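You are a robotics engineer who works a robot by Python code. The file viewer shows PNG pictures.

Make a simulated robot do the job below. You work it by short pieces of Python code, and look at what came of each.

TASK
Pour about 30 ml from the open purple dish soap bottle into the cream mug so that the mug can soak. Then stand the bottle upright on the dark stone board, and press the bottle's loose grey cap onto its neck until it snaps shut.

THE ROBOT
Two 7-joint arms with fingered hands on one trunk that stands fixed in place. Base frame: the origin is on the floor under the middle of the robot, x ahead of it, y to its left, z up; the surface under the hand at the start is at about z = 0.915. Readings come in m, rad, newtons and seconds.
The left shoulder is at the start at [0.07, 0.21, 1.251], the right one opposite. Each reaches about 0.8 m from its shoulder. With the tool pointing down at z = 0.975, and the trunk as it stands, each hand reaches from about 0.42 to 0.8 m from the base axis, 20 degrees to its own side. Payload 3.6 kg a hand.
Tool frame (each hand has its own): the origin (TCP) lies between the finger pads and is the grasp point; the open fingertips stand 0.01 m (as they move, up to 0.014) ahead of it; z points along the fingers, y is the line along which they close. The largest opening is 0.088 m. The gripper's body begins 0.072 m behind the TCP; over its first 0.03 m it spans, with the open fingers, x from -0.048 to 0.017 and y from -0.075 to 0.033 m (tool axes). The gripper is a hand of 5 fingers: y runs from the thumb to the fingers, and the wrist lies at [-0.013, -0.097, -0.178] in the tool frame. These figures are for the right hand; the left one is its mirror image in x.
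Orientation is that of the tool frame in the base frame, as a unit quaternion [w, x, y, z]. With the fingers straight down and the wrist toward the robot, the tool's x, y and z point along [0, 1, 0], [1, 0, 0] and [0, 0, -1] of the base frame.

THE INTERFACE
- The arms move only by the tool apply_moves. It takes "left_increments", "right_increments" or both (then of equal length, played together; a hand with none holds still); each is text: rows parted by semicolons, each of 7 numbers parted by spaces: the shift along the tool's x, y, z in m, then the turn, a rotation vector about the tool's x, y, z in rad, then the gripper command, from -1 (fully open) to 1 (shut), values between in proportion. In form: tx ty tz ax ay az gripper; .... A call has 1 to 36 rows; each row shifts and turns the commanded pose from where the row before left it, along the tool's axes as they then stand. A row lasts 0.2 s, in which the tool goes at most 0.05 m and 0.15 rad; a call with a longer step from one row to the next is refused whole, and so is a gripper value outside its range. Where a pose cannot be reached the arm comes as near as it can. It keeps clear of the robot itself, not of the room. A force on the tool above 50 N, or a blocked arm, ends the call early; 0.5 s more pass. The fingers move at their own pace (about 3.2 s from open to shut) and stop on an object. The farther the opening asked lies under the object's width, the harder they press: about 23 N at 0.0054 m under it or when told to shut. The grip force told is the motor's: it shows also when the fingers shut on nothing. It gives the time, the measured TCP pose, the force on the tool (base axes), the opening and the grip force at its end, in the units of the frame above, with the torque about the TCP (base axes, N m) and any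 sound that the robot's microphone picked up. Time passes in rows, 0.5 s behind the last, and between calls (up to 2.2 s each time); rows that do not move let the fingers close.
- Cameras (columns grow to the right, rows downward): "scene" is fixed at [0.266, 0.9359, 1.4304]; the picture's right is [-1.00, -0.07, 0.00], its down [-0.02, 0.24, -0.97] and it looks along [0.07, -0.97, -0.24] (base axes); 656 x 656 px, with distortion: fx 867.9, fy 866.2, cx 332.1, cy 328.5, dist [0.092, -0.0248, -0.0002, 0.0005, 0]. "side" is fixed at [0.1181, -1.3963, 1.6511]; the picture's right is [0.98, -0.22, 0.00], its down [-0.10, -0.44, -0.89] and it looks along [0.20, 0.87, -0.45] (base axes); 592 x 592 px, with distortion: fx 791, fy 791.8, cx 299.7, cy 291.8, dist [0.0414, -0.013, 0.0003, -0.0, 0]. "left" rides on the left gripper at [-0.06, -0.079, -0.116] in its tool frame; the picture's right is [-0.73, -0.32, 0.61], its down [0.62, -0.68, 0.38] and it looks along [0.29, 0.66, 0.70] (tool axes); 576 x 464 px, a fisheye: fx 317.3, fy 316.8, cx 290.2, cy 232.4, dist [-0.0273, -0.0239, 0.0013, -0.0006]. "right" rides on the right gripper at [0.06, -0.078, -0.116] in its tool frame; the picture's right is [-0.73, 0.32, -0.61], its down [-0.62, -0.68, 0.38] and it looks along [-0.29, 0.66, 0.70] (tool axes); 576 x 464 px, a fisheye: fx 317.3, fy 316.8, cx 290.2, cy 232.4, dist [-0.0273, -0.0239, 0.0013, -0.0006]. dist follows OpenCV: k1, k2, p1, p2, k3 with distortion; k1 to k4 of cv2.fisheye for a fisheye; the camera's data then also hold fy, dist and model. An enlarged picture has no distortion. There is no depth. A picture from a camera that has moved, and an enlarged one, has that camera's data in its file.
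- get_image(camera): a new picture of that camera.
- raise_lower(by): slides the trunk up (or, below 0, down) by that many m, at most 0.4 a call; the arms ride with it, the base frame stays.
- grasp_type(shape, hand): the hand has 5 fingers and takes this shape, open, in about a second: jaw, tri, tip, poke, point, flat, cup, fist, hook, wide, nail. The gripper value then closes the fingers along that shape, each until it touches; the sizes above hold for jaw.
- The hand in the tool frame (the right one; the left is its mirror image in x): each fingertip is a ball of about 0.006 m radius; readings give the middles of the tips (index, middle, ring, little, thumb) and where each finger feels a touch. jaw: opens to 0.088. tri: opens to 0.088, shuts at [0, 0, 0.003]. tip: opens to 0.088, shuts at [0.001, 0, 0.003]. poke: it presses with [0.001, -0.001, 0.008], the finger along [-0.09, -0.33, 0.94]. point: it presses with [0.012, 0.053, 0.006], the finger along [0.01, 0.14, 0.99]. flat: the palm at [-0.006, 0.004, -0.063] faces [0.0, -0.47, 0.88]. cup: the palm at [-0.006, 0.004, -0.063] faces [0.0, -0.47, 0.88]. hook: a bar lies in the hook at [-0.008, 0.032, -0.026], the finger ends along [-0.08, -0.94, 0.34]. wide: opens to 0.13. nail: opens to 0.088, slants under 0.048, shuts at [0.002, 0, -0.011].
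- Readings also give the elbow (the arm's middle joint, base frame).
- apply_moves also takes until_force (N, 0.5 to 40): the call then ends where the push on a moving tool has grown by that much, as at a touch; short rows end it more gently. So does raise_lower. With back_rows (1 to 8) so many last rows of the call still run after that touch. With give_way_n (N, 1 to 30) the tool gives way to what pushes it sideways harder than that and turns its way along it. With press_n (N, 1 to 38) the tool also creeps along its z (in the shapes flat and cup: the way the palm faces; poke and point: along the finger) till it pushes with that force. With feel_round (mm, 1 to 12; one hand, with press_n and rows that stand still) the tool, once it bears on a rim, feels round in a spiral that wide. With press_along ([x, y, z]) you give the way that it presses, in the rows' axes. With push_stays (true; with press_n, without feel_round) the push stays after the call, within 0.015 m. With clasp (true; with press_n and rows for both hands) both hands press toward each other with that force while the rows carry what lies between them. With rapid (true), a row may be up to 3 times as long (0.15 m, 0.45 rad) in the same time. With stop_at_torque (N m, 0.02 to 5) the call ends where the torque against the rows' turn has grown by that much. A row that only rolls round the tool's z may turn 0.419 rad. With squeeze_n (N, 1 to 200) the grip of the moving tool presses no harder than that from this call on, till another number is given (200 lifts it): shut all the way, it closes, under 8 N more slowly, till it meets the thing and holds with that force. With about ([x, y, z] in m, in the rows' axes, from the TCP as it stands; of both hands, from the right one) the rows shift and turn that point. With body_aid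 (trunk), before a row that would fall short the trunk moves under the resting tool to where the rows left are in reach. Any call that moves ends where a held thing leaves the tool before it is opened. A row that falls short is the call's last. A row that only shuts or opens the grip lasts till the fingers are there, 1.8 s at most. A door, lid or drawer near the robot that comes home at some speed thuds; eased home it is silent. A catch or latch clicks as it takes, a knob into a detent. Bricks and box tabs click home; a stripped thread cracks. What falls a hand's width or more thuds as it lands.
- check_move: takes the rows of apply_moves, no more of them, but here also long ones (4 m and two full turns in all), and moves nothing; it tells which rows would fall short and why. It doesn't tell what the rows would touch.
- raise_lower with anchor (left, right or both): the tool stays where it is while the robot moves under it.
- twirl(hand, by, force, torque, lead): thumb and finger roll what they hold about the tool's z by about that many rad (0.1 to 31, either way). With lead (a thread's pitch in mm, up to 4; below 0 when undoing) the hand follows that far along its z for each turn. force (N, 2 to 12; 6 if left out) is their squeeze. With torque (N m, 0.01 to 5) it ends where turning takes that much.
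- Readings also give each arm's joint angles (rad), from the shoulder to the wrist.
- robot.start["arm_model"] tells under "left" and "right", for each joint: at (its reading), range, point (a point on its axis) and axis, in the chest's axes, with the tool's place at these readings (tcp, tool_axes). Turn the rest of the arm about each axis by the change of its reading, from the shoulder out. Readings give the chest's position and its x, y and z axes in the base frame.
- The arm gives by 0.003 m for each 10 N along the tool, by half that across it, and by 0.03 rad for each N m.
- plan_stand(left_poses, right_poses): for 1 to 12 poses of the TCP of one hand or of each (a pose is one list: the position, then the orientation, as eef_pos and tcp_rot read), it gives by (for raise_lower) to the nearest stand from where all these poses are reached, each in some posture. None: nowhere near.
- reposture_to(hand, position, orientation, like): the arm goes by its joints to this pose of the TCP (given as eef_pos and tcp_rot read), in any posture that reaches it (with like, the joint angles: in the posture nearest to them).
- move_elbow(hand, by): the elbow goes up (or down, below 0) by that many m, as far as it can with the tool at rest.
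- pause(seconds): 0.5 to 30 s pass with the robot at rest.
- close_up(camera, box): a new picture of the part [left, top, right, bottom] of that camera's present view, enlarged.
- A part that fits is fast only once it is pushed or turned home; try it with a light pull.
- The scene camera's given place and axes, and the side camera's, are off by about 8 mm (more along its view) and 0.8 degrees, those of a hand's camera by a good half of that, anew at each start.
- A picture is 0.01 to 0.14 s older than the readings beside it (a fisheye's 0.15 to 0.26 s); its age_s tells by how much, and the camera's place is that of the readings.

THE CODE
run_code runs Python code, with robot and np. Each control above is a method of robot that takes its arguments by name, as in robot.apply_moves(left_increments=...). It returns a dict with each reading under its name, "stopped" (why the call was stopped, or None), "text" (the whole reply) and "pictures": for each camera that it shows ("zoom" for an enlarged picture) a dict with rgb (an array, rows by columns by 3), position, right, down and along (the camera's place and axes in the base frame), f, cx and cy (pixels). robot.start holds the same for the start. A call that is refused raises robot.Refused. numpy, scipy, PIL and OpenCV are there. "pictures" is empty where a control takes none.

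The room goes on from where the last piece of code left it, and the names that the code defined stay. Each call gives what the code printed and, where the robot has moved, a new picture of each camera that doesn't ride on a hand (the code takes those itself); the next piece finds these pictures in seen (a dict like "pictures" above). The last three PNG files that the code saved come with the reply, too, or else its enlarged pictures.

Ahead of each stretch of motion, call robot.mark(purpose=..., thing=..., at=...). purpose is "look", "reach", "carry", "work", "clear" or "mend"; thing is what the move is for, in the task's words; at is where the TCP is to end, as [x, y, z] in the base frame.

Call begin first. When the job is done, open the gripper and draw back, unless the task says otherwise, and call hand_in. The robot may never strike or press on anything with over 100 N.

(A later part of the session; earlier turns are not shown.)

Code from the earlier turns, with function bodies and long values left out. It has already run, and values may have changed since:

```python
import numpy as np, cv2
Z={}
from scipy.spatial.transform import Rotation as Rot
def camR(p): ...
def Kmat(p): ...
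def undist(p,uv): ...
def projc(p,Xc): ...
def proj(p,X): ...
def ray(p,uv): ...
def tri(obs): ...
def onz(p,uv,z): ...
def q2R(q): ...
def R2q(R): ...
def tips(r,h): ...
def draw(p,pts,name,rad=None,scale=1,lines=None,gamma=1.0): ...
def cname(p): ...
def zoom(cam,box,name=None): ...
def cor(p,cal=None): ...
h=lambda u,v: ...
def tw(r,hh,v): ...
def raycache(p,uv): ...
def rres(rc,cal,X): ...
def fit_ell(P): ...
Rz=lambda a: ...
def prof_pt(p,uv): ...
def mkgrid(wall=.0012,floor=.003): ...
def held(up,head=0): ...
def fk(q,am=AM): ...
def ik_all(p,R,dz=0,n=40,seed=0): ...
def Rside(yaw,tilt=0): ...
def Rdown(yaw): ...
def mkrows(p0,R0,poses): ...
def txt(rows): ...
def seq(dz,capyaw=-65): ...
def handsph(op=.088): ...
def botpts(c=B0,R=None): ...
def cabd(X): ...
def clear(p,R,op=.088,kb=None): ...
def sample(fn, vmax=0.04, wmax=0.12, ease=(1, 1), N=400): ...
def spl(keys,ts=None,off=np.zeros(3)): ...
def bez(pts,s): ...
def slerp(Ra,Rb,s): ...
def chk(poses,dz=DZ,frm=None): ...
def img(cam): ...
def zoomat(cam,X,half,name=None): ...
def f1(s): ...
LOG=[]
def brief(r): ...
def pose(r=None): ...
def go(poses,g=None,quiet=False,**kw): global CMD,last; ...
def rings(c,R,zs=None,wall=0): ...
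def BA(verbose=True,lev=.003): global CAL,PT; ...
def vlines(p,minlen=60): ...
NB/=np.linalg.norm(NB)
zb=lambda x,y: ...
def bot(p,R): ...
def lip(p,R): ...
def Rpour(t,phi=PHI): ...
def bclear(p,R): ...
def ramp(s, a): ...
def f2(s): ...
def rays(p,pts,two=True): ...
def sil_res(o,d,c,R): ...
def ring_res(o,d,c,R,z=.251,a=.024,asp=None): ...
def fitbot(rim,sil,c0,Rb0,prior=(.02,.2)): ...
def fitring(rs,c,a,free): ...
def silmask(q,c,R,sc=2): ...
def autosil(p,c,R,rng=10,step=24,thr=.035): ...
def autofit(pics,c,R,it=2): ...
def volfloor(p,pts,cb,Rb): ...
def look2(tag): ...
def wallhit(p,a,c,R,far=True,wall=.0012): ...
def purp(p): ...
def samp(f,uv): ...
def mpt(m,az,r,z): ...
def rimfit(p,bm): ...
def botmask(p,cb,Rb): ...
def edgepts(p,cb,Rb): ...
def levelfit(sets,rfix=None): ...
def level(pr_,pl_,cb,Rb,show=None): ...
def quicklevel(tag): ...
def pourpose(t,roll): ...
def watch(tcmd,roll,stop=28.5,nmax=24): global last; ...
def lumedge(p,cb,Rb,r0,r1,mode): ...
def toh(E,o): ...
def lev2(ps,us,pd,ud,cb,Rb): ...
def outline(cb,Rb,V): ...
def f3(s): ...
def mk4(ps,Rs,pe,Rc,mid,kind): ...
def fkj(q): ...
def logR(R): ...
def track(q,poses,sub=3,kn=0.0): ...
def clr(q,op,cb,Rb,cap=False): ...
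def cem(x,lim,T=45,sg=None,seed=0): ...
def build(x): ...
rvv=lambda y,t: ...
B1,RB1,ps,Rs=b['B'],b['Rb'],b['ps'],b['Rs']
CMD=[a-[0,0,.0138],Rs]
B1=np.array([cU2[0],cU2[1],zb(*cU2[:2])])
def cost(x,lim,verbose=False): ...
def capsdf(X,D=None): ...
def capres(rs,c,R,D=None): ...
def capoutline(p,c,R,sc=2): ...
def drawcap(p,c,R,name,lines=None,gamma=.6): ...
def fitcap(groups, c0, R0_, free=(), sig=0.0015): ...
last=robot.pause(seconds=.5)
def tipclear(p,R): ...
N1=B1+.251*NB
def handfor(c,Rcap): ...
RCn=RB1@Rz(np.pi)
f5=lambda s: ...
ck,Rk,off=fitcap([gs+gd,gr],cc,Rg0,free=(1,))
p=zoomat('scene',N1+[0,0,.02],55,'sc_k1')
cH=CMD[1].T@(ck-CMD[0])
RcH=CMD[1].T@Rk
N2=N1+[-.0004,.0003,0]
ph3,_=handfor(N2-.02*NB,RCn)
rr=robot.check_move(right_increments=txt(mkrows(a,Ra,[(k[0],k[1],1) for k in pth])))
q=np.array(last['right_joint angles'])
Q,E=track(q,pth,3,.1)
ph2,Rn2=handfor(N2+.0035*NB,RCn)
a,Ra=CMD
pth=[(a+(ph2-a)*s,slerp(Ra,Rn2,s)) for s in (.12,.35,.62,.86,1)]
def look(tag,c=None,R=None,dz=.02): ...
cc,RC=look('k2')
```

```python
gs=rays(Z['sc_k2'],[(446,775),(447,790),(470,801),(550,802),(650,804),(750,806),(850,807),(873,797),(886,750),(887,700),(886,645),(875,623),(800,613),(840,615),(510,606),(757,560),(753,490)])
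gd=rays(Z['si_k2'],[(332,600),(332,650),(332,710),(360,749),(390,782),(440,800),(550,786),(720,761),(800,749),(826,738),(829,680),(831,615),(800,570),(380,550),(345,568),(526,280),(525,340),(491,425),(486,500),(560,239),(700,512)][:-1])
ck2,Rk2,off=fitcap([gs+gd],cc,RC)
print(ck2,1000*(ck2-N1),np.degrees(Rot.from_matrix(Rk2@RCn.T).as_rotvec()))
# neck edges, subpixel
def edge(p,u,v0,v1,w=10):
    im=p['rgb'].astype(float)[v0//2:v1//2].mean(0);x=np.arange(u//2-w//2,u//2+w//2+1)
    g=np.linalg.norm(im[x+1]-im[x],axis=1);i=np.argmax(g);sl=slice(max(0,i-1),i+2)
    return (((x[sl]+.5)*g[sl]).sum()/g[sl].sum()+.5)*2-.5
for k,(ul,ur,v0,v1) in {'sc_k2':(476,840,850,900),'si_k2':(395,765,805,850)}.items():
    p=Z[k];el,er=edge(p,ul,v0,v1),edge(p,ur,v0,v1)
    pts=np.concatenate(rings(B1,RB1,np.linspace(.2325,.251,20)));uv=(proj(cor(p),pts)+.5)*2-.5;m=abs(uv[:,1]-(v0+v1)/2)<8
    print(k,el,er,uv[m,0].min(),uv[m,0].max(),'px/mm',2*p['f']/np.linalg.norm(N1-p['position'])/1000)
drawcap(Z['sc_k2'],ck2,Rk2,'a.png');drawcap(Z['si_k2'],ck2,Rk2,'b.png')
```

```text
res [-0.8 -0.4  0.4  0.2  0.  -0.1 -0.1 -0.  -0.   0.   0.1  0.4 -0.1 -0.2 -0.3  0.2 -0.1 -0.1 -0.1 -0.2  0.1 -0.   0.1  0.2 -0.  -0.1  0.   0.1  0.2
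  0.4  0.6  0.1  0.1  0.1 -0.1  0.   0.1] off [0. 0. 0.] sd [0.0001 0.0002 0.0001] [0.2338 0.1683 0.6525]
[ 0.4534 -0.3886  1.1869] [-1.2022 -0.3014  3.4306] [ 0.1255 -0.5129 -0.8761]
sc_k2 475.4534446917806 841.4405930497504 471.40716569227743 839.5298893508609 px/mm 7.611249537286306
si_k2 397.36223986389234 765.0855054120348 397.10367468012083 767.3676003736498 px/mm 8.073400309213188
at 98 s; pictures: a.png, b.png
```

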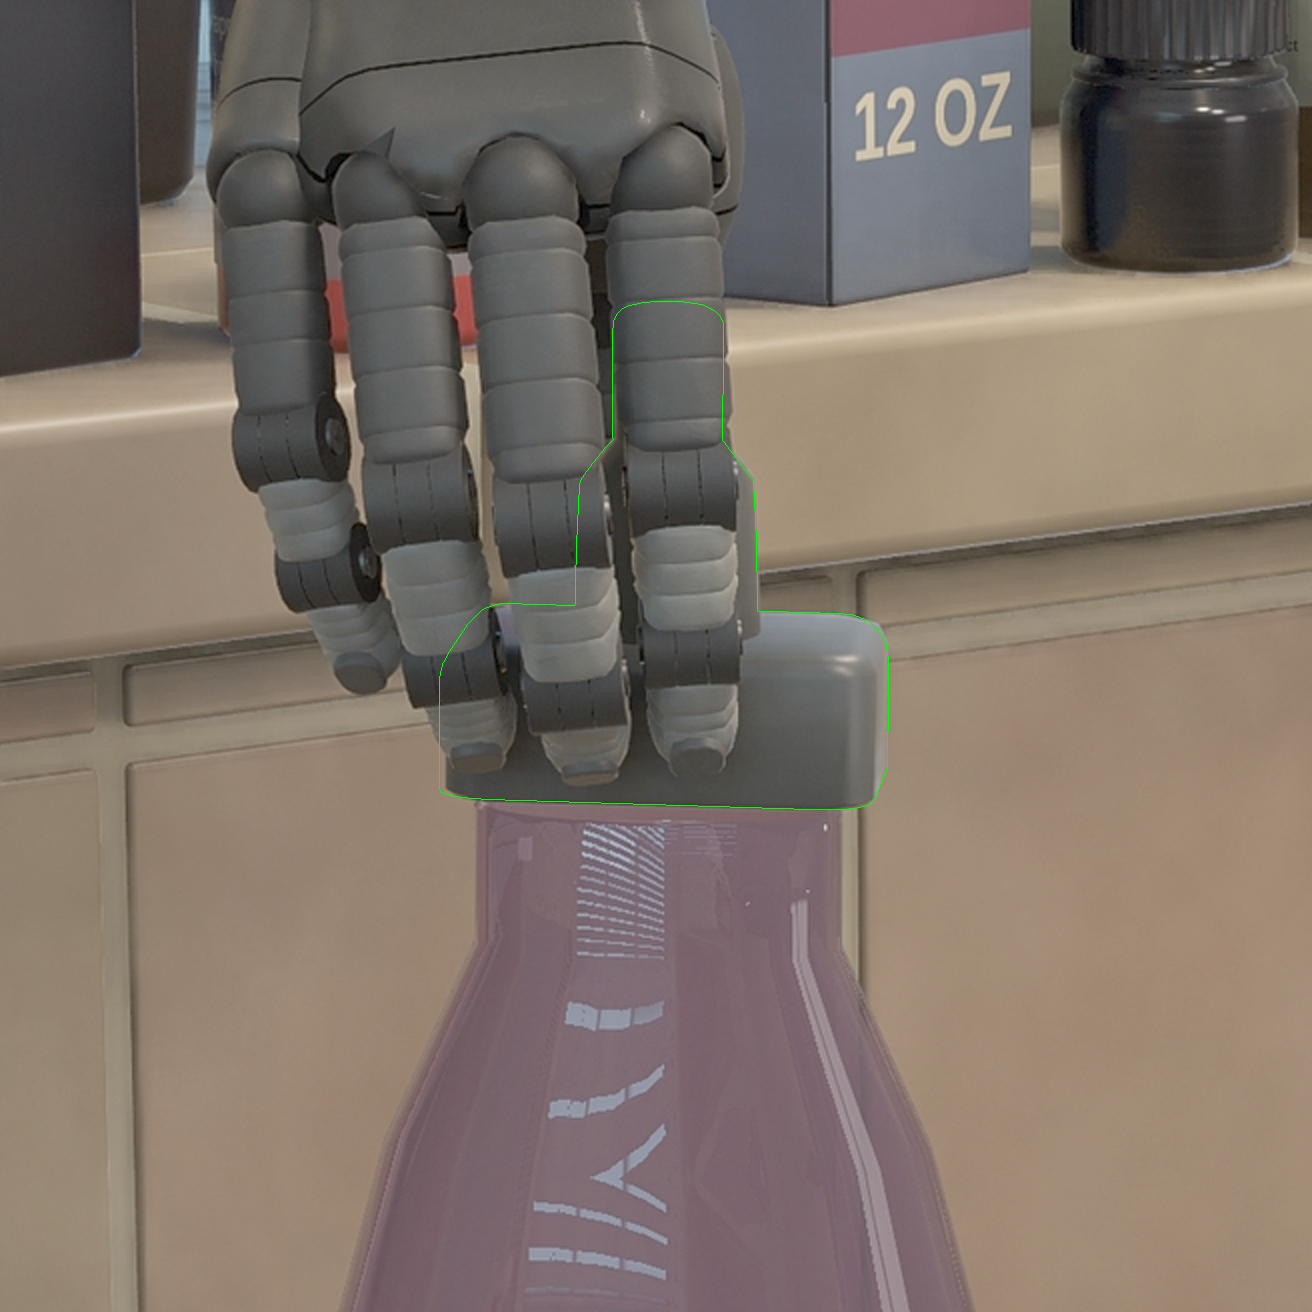

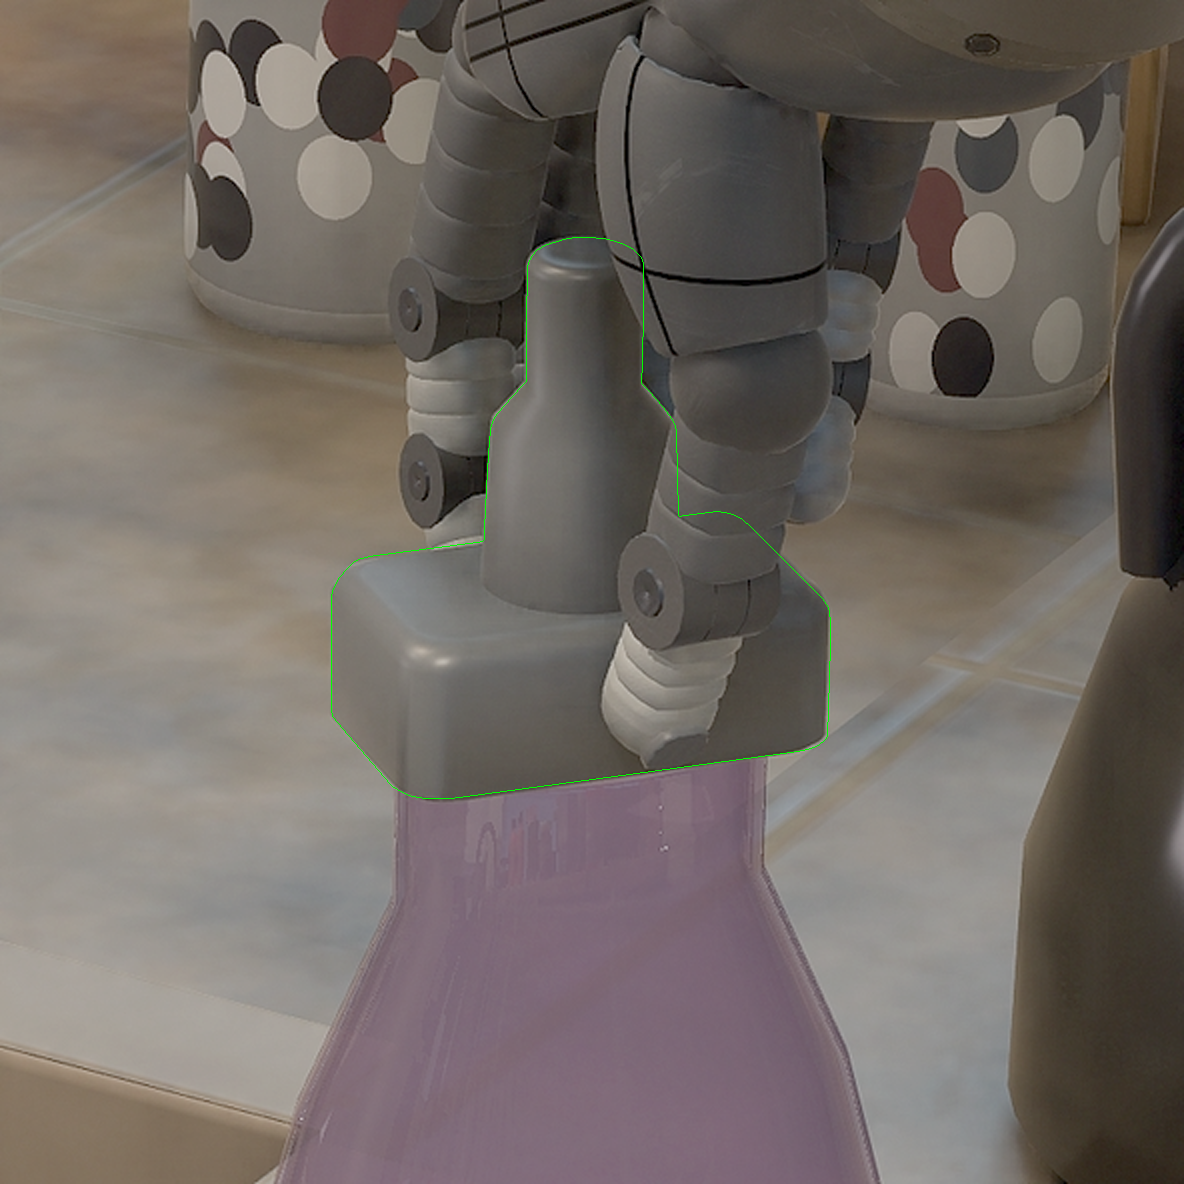

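```python
cH=CMD[1].T@(ck2-CMD[0]);RcH=CMD[1].T@Rk2
N2=N1+[-.00035,0,0]
Rt=slerp(Rk2,RCn,.7)
hs=[.0022,.0005,-.002,-.0045,-.007,-.0095,-.012,-.014,-.016,-.018,-.02]
pth=[handfor(N2+h*NB,slerp(Rk2,Rt,min(1,(i+1)/3))) for i,h in enumerate(hs)]
print(chk(pth,0,CMD))
pre=[CMD[0].copy(),CMD[1].copy()];m_pre=pose()[0]
r=go(pth,1,until_force=2.0)
print('cap bottom rel neck top',1000*((pose()[0]-m_pre)+(ck2-N2)))
cc,RC=look('k3',ck2+(pose()[0]-m_pre),Rt)
```

```text
every row is in reach
t: 100.9
right_eef_pos: [0.4551, -0.3859, 1.1815]
right_tcp_rot: [-0.056, -0.073, 0.996, -0.001]
right_force: [-0.3, -0.3, 0.1]
right_wrist_torque: [0.02, -0.02, -0.02]
right_opening: 0.0218
right_gripper_force: 23.3
right_shape: jaw
right_fingertips: [[0.0057, 0.0174, 0.0053], [-0.0096, 0.0189, 0.0029], [-0.023, 0.0175, 0.0005], [-0.0358, 0.0135, -0.0102], [-0.0011, -0.0221, 0.0023]]
right_touch: [[0.0066, 0.0155, 0.0045], [-0.01, 0.0154, 0.0036], [-0.0225, 0.0148, 0.0004], -, [-0.0014, -0.0195, 0.002]]
right_joint angles: [2.073, 1.084, -2.464, 1.339, 2.566, -1.405, -1.766]
right_elbow: [0.2205, -0.4712, 1.4543]
right joints allow a turn about the tool's z of: [2.618, 0.0]
chest position: [0.0035, -0.0031, 1.3943]
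stopped in row 10 (right hand): the force on the tool changed by as much as was asked; the commanded pose now lies on the row's line, as far along as the tool got
stopped stopped in row 10 (right hand): the force on the tool changed by as much as was asked; the commanded pose now lies on the row's line, as far along as the tool got err mm [-1.   0.3  6.5] deg [ 0.03 -0.25 -0.08]
cap bottom rel neck top [  0.0478   0.7986 -14.3694]
at 101 s; pictures: scene, side, a.png, b.png, c.png
```

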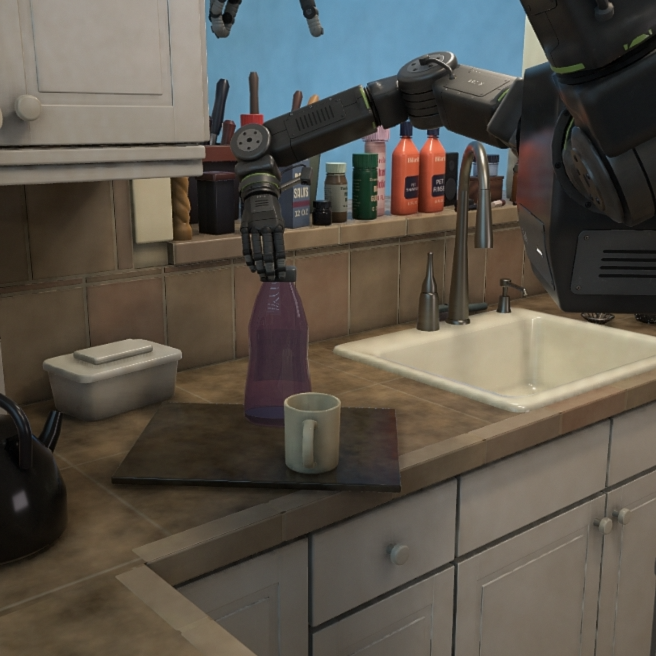

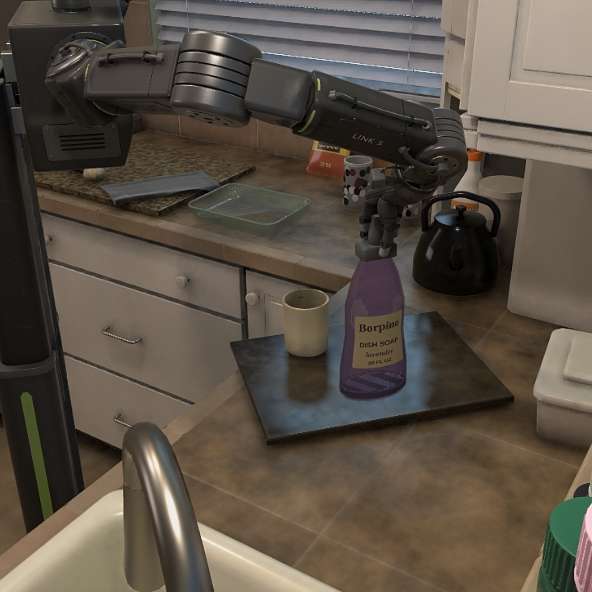

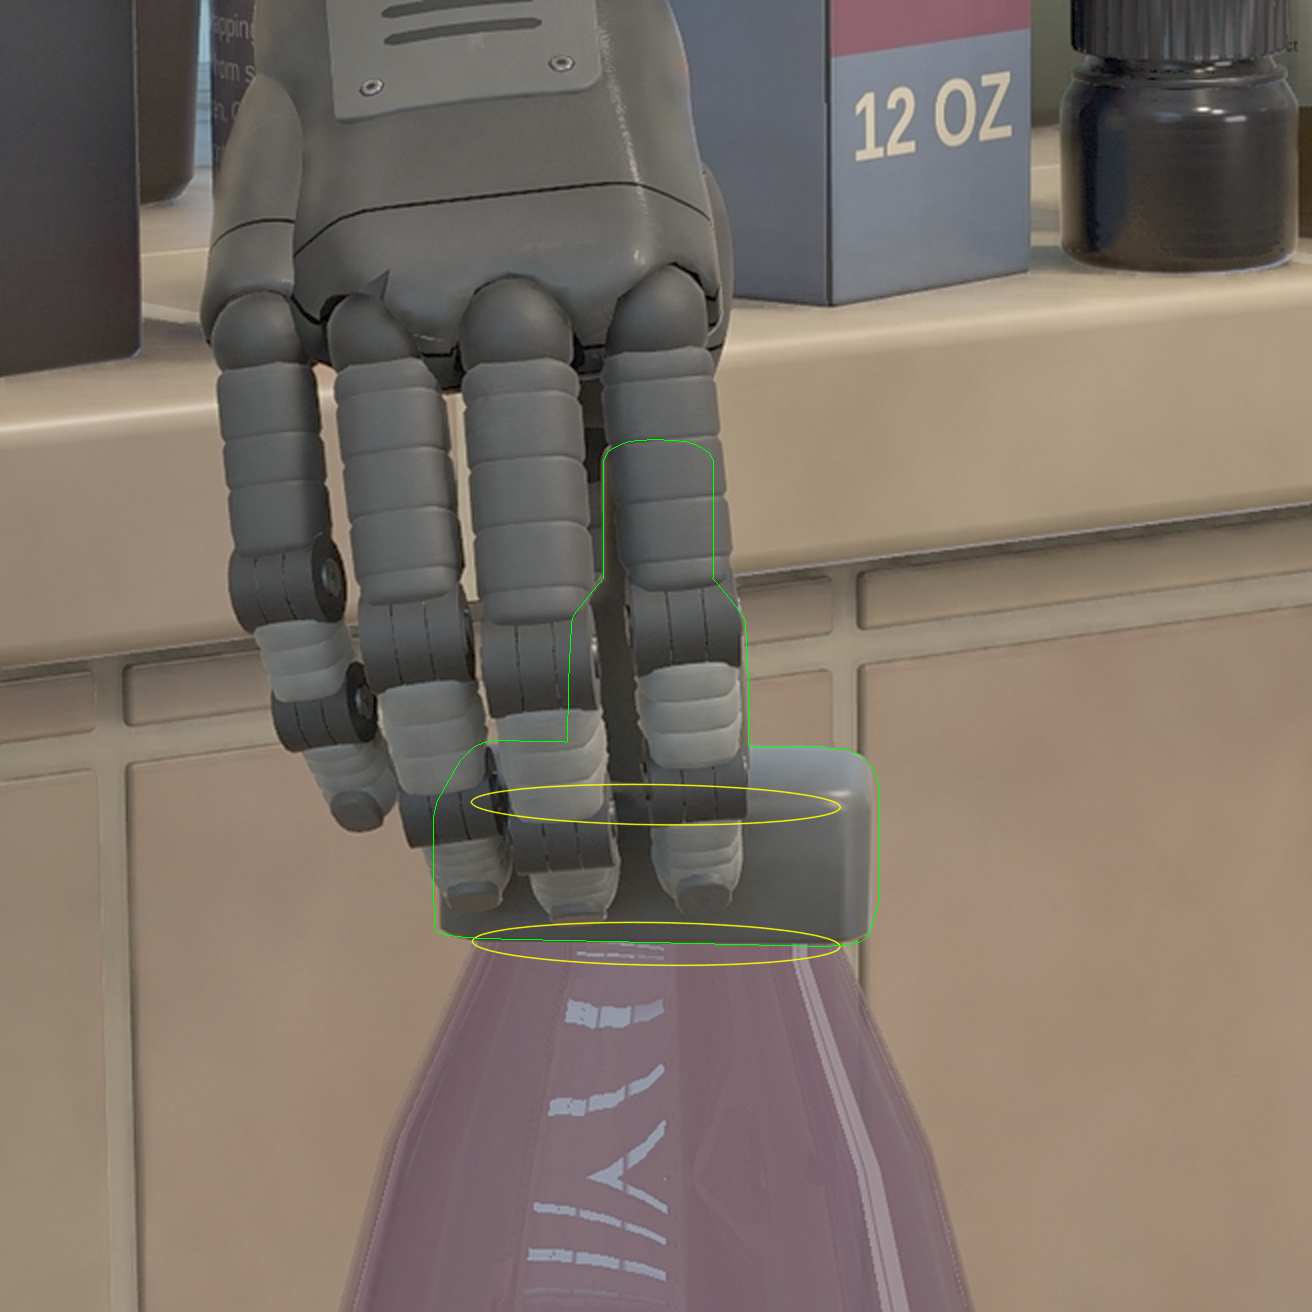

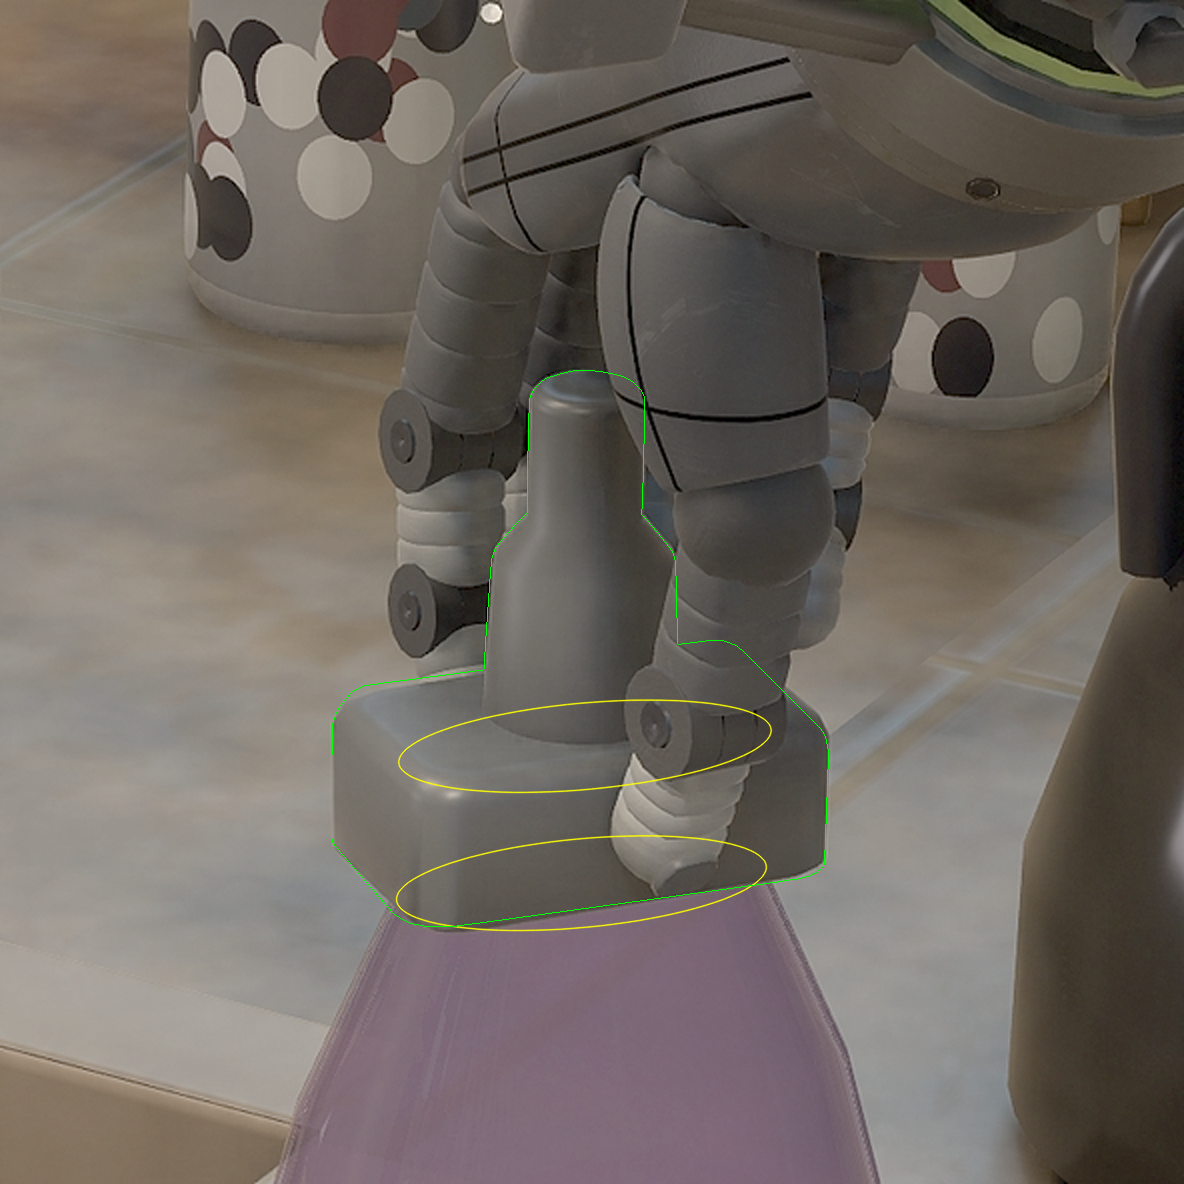

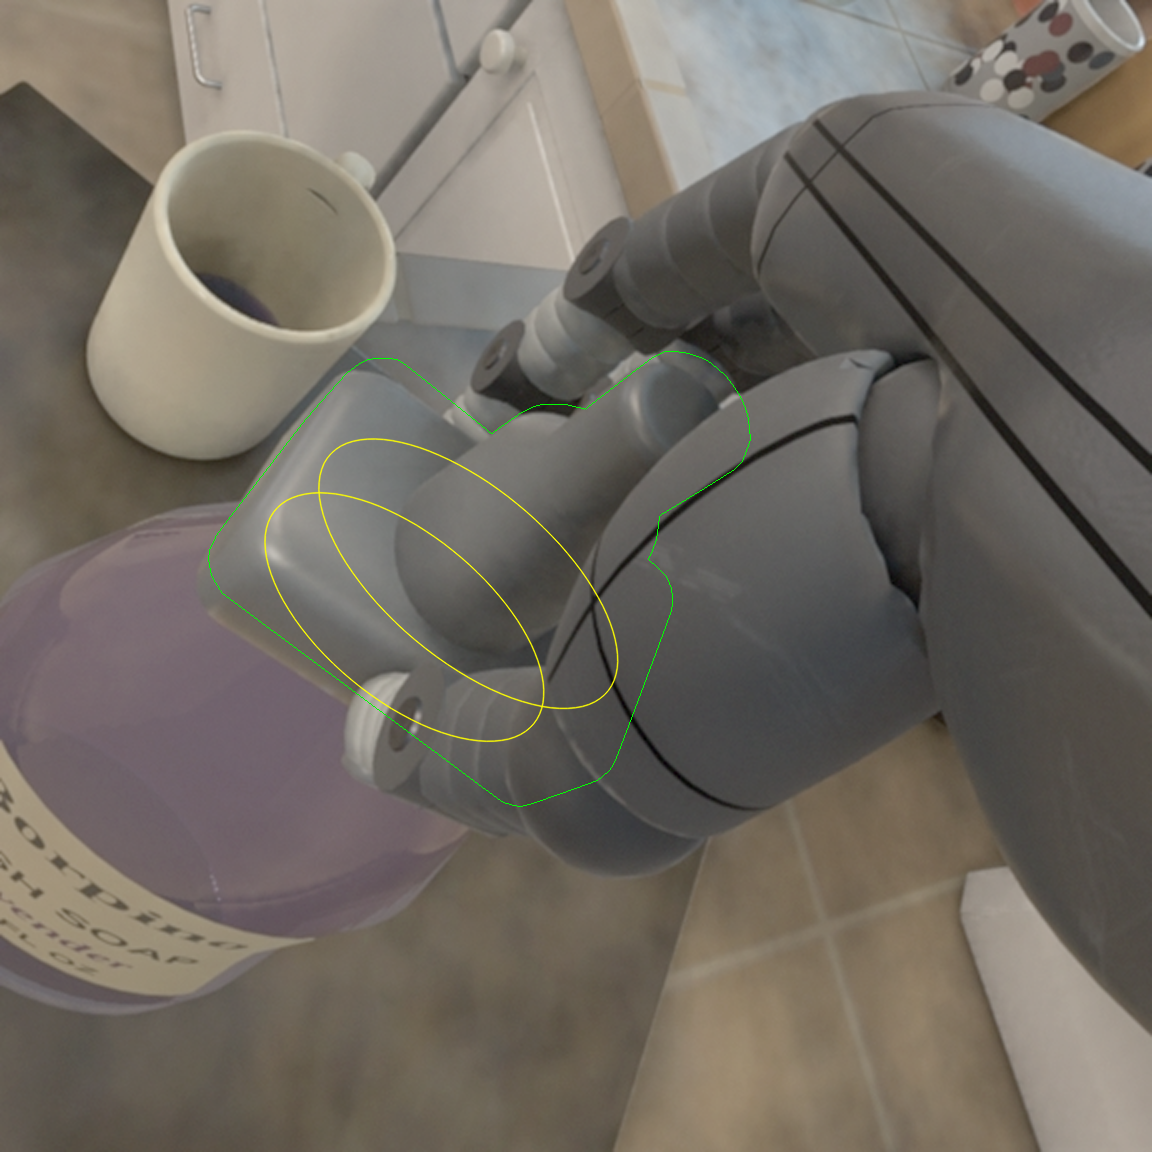

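```python
a=CMD[0].copy();CMD[1]=pth[-1][1];Ra=CMD[1];touch=[a.copy(),Ra.copy()]
lat=np.array([.0012,-.002,0])
pp_=[(a+lat*min(1,i/3)-np.array([0,0,.0013*i]),Ra) for i in range(1,11)]
robot.mark(purpose='work',thing='grey cap',at=[float(x) for x in a+lat-[0,0,.005]])
print(chk(pp_,0,CMD))
r=go(pp_,1,until_force=22)
print('moved',1000*(pose()[0]-a))
cc,RC=look('k4',N2-.0145*NB,Rt)
```

```text
every row is in reach
t: 104.1
right_eef_pos: [0.4594, -0.3896, 1.1795]
right_tcp_rot: [-0.056, -0.072, 0.996, -0.002]
right_force: [0.1, -0.7, 7.1]
right_wrist_torque: [0.03, 0.0, 0.02]
right_opening: 0.0219
right_gripper_force: 23.2
right_shape: jaw
right_fingertips: [[0.0057, 0.0174, 0.0053], [-0.0094, 0.019, 0.0029], [-0.0212, 0.0187, 0.0002], [-0.0358, 0.0135, -0.0102], [-0.0004, -0.0221, 0.0017]]
right_touch: [[0.0058, 0.0147, 0.0039], [-0.0104, 0.0138, 0.0027], [-0.0222, 0.0136, 0.0002], -, [0.0002, -0.0192, 0.0029]]
right_joint angles: [2.012, 1.091, -2.386, 1.307, 2.536, -1.426, -1.763]
right_elbow: [0.2248, -0.4753, 1.4463]
right joints allow a turn about the tool's z of: [2.618, 0.0]
chest position: [0.0028, -0.0037, 1.3946]
heard: snap
stopped in row 10 (right hand): the force on the tool changed by as much as was asked; the commanded pose now lies on the row's line, as far along as the tool got
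stopped stopped in row 10 (right hand): the force on the tool changed by as much as was asked; the commanded pose now lies on the row's line, as far along as the tool got err mm [ 3.1 -1.7 11. ] deg [-0.09 -0.26 -0.19]
moved [ 4.3 -3.7 -2. ]
at 104 s; pictures: scene, side, a.png, b.png, c.png
```

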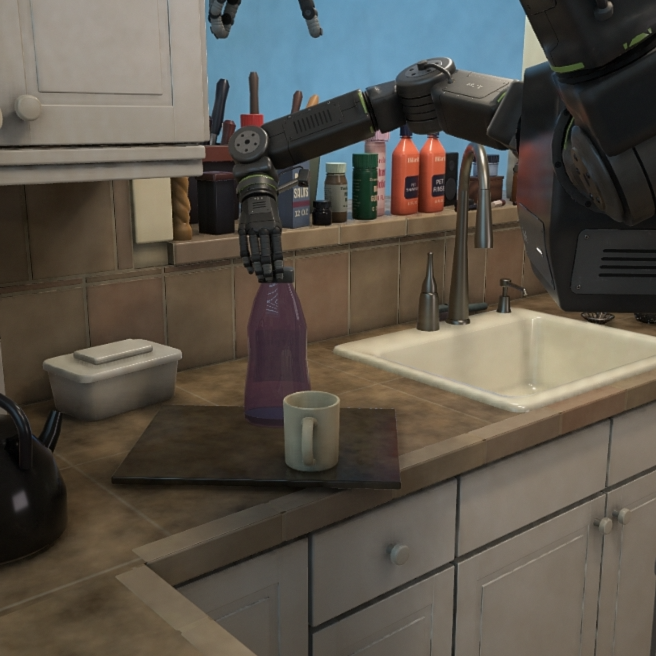

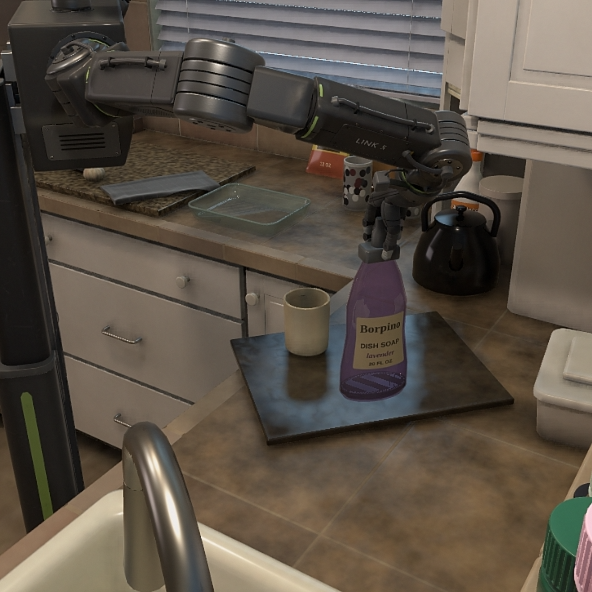

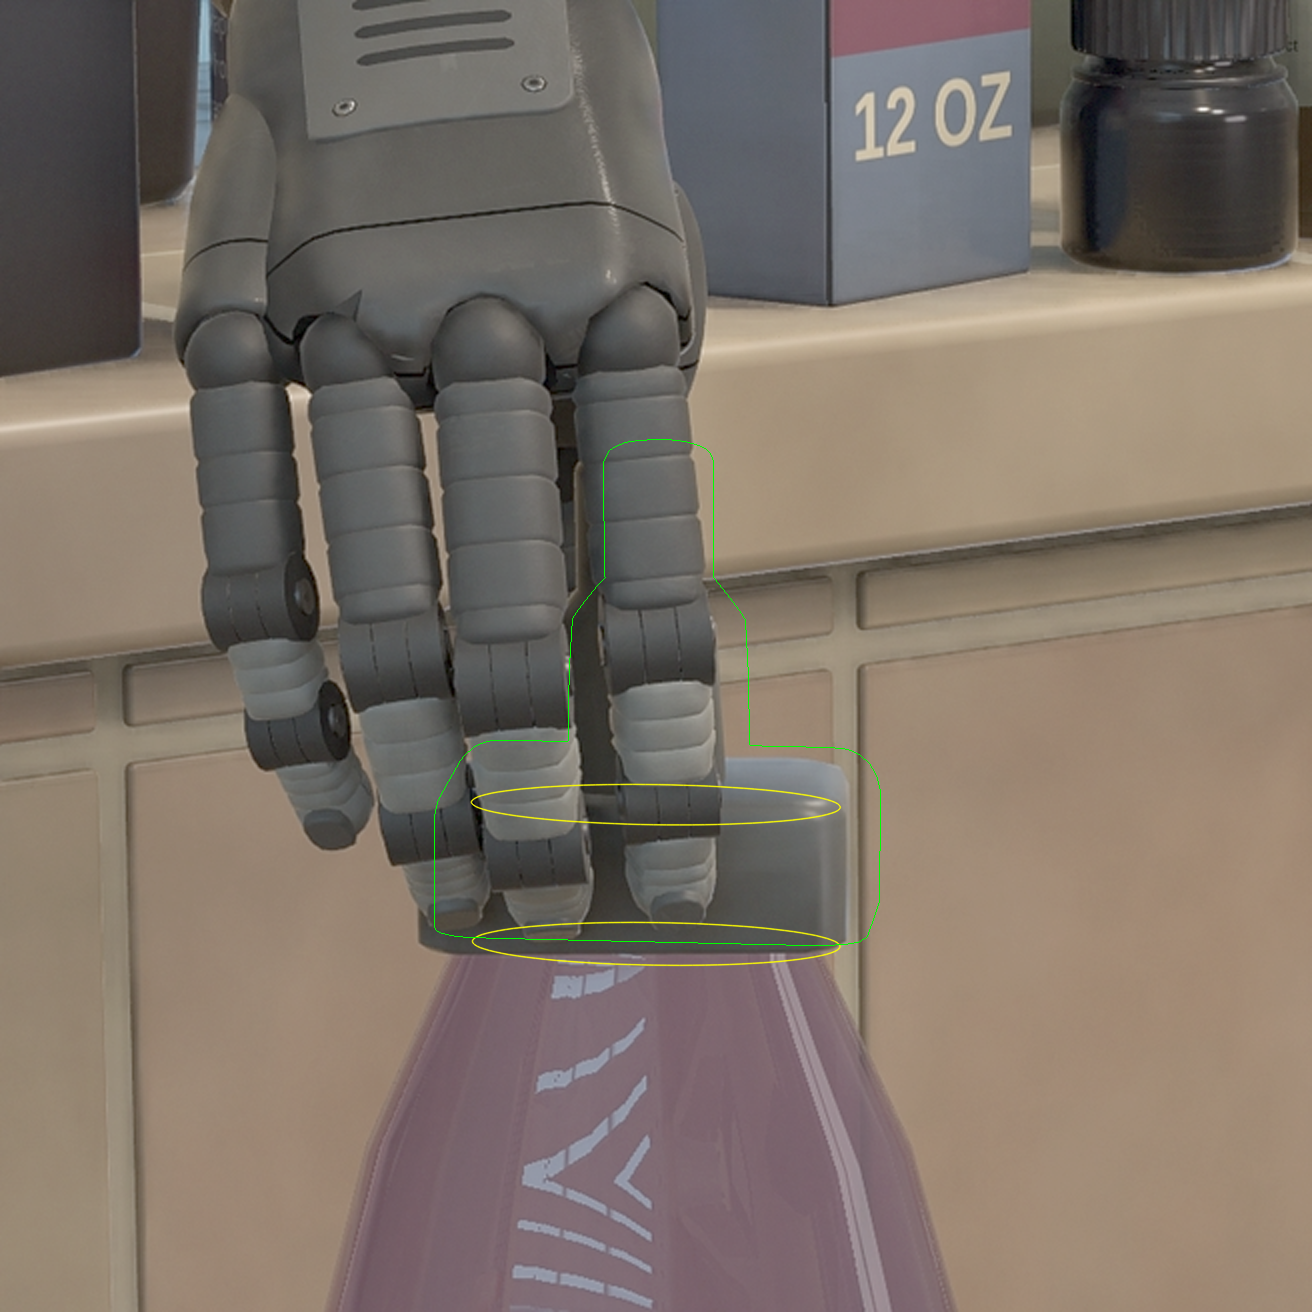

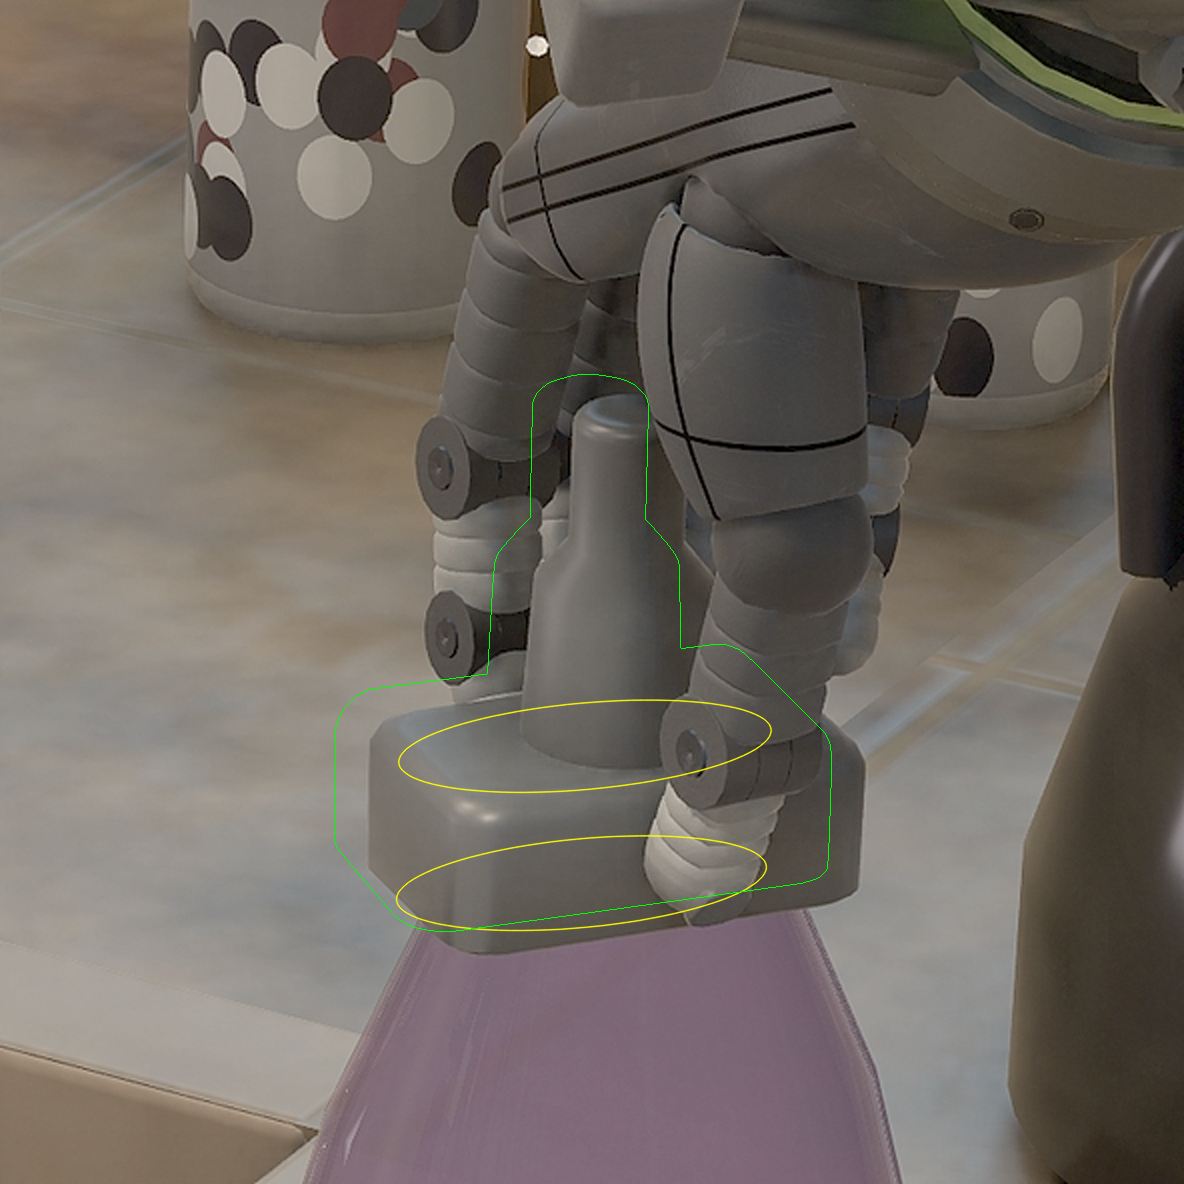

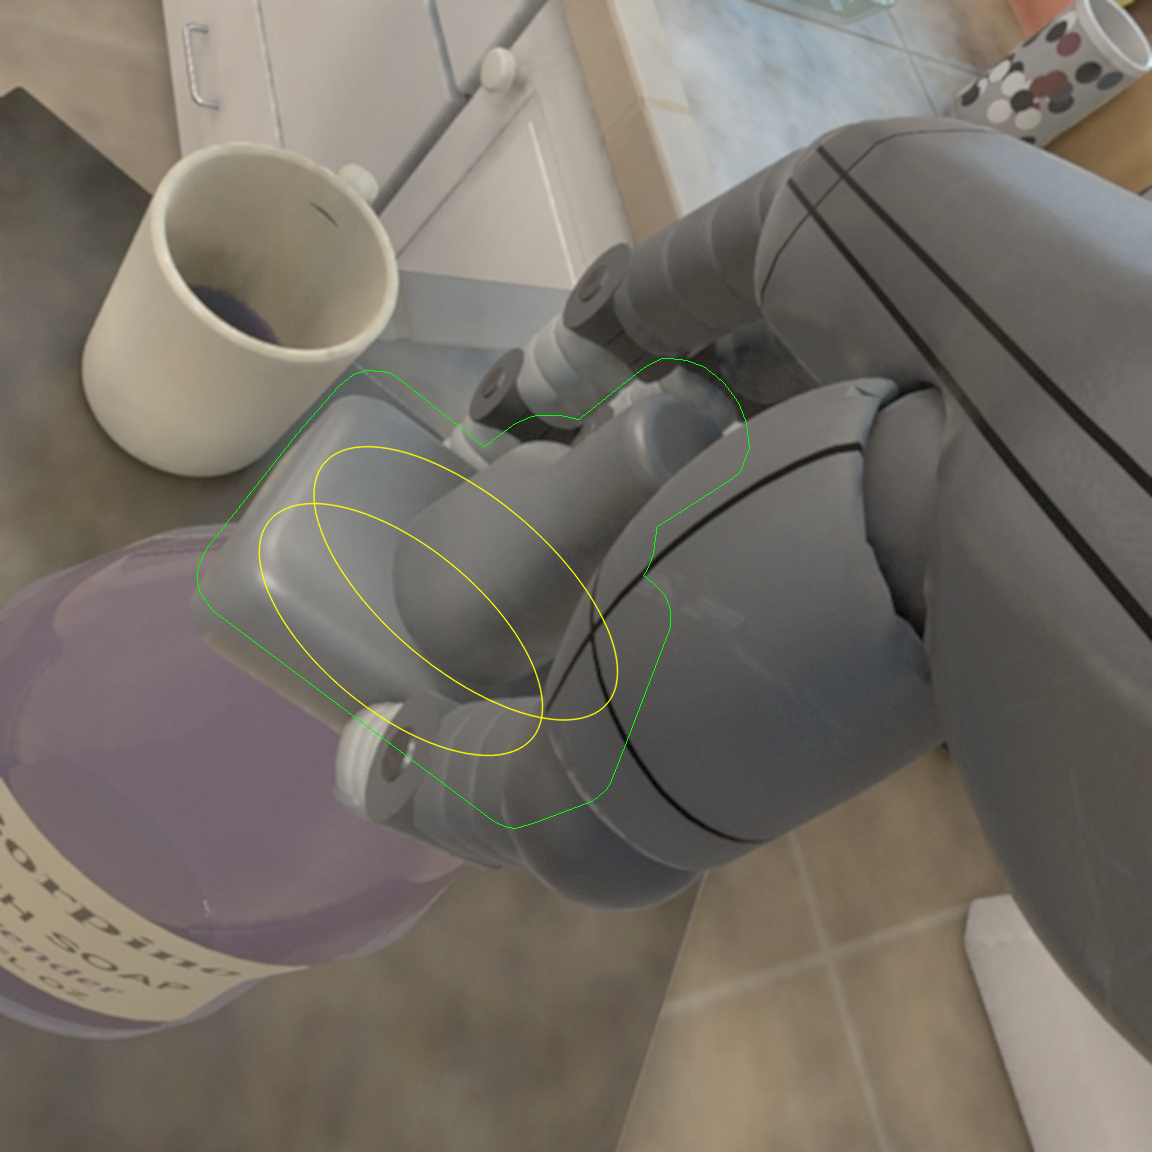

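```python
CMD=[touch[0]+lat-[0,0,.004],touch[1]]
a=CMD[0].copy();tg=touch[0]+.004*NB
robot.mark(purpose='work',thing='grey cap',at=[float(x) for x in tg])
pp_=[(a+(tg-a)*s,touch[1]) for s in (.2,.45,.7,.9,1,1,1,1)]
r=go(pp_,1)
print('rel touch',1000*(pose()[0]-touch[0]))
for cm,n in [('scene','a'),('side','b')]:
    p=zoomat(cm,B1+[0,0,.14],100,cm[:2]+'_k5')
    draw(cor(p),None,n+'.png',None,2,rings(B1,RB1,[0.002,.2325]),gamma=.6)
p=zoomat('scene',N1+[0,0,.02],55,'sc_k5z');drawcap(p,N2-.0145*NB,Rt,'c.png',rings(B1,RB1,[.2325]))
```

```text
t: 106.0
right_eef_pos: [0.4551, -0.3858, 1.1851]
right_tcp_rot: [-0.056, -0.072, 0.996, -0.001]
right_force: [-0.3, -0.3, -0.6]
right_mean force: [-0.29, 0.01, -1.04]
right_wrist_torque: [-0.01, 0.0, 0.0]
right_opening: 0.0218
right_gripper_force: 23.2
right_shape: jaw
right_fingertips: [[0.0057, 0.0174, 0.0053], [-0.0095, 0.0173, 0.0034], [-0.0212, 0.0187, 0.0002], [-0.0358, 0.0135, -0.0102], [0.0011, -0.0218, 0.0027]]
right_touch: [[0.0058, 0.0159, 0.0043], [-0.0085, 0.0148, 0.0029], [-0.0227, 0.0142, 0.0008], -, [-0.0001, -0.0187, 0.0024]]
right_joint angles: [2.079, 1.086, -2.459, 1.339, 2.564, -1.41, -1.761]
right_elbow: [0.2201, -0.4715, 1.4527]
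right joints allow a turn about the tool's z of: [2.618, 0.0]
chest position: [0.0035, -0.0025, 1.3958]
stopped None err mm [ 0.   0.  -0.4] deg [ 0.03 -0.25 -0.19]
rel touch [0.  0.1 3.6]
at 106 s; pictures: scene, side, a.png, b.png, c.png
```

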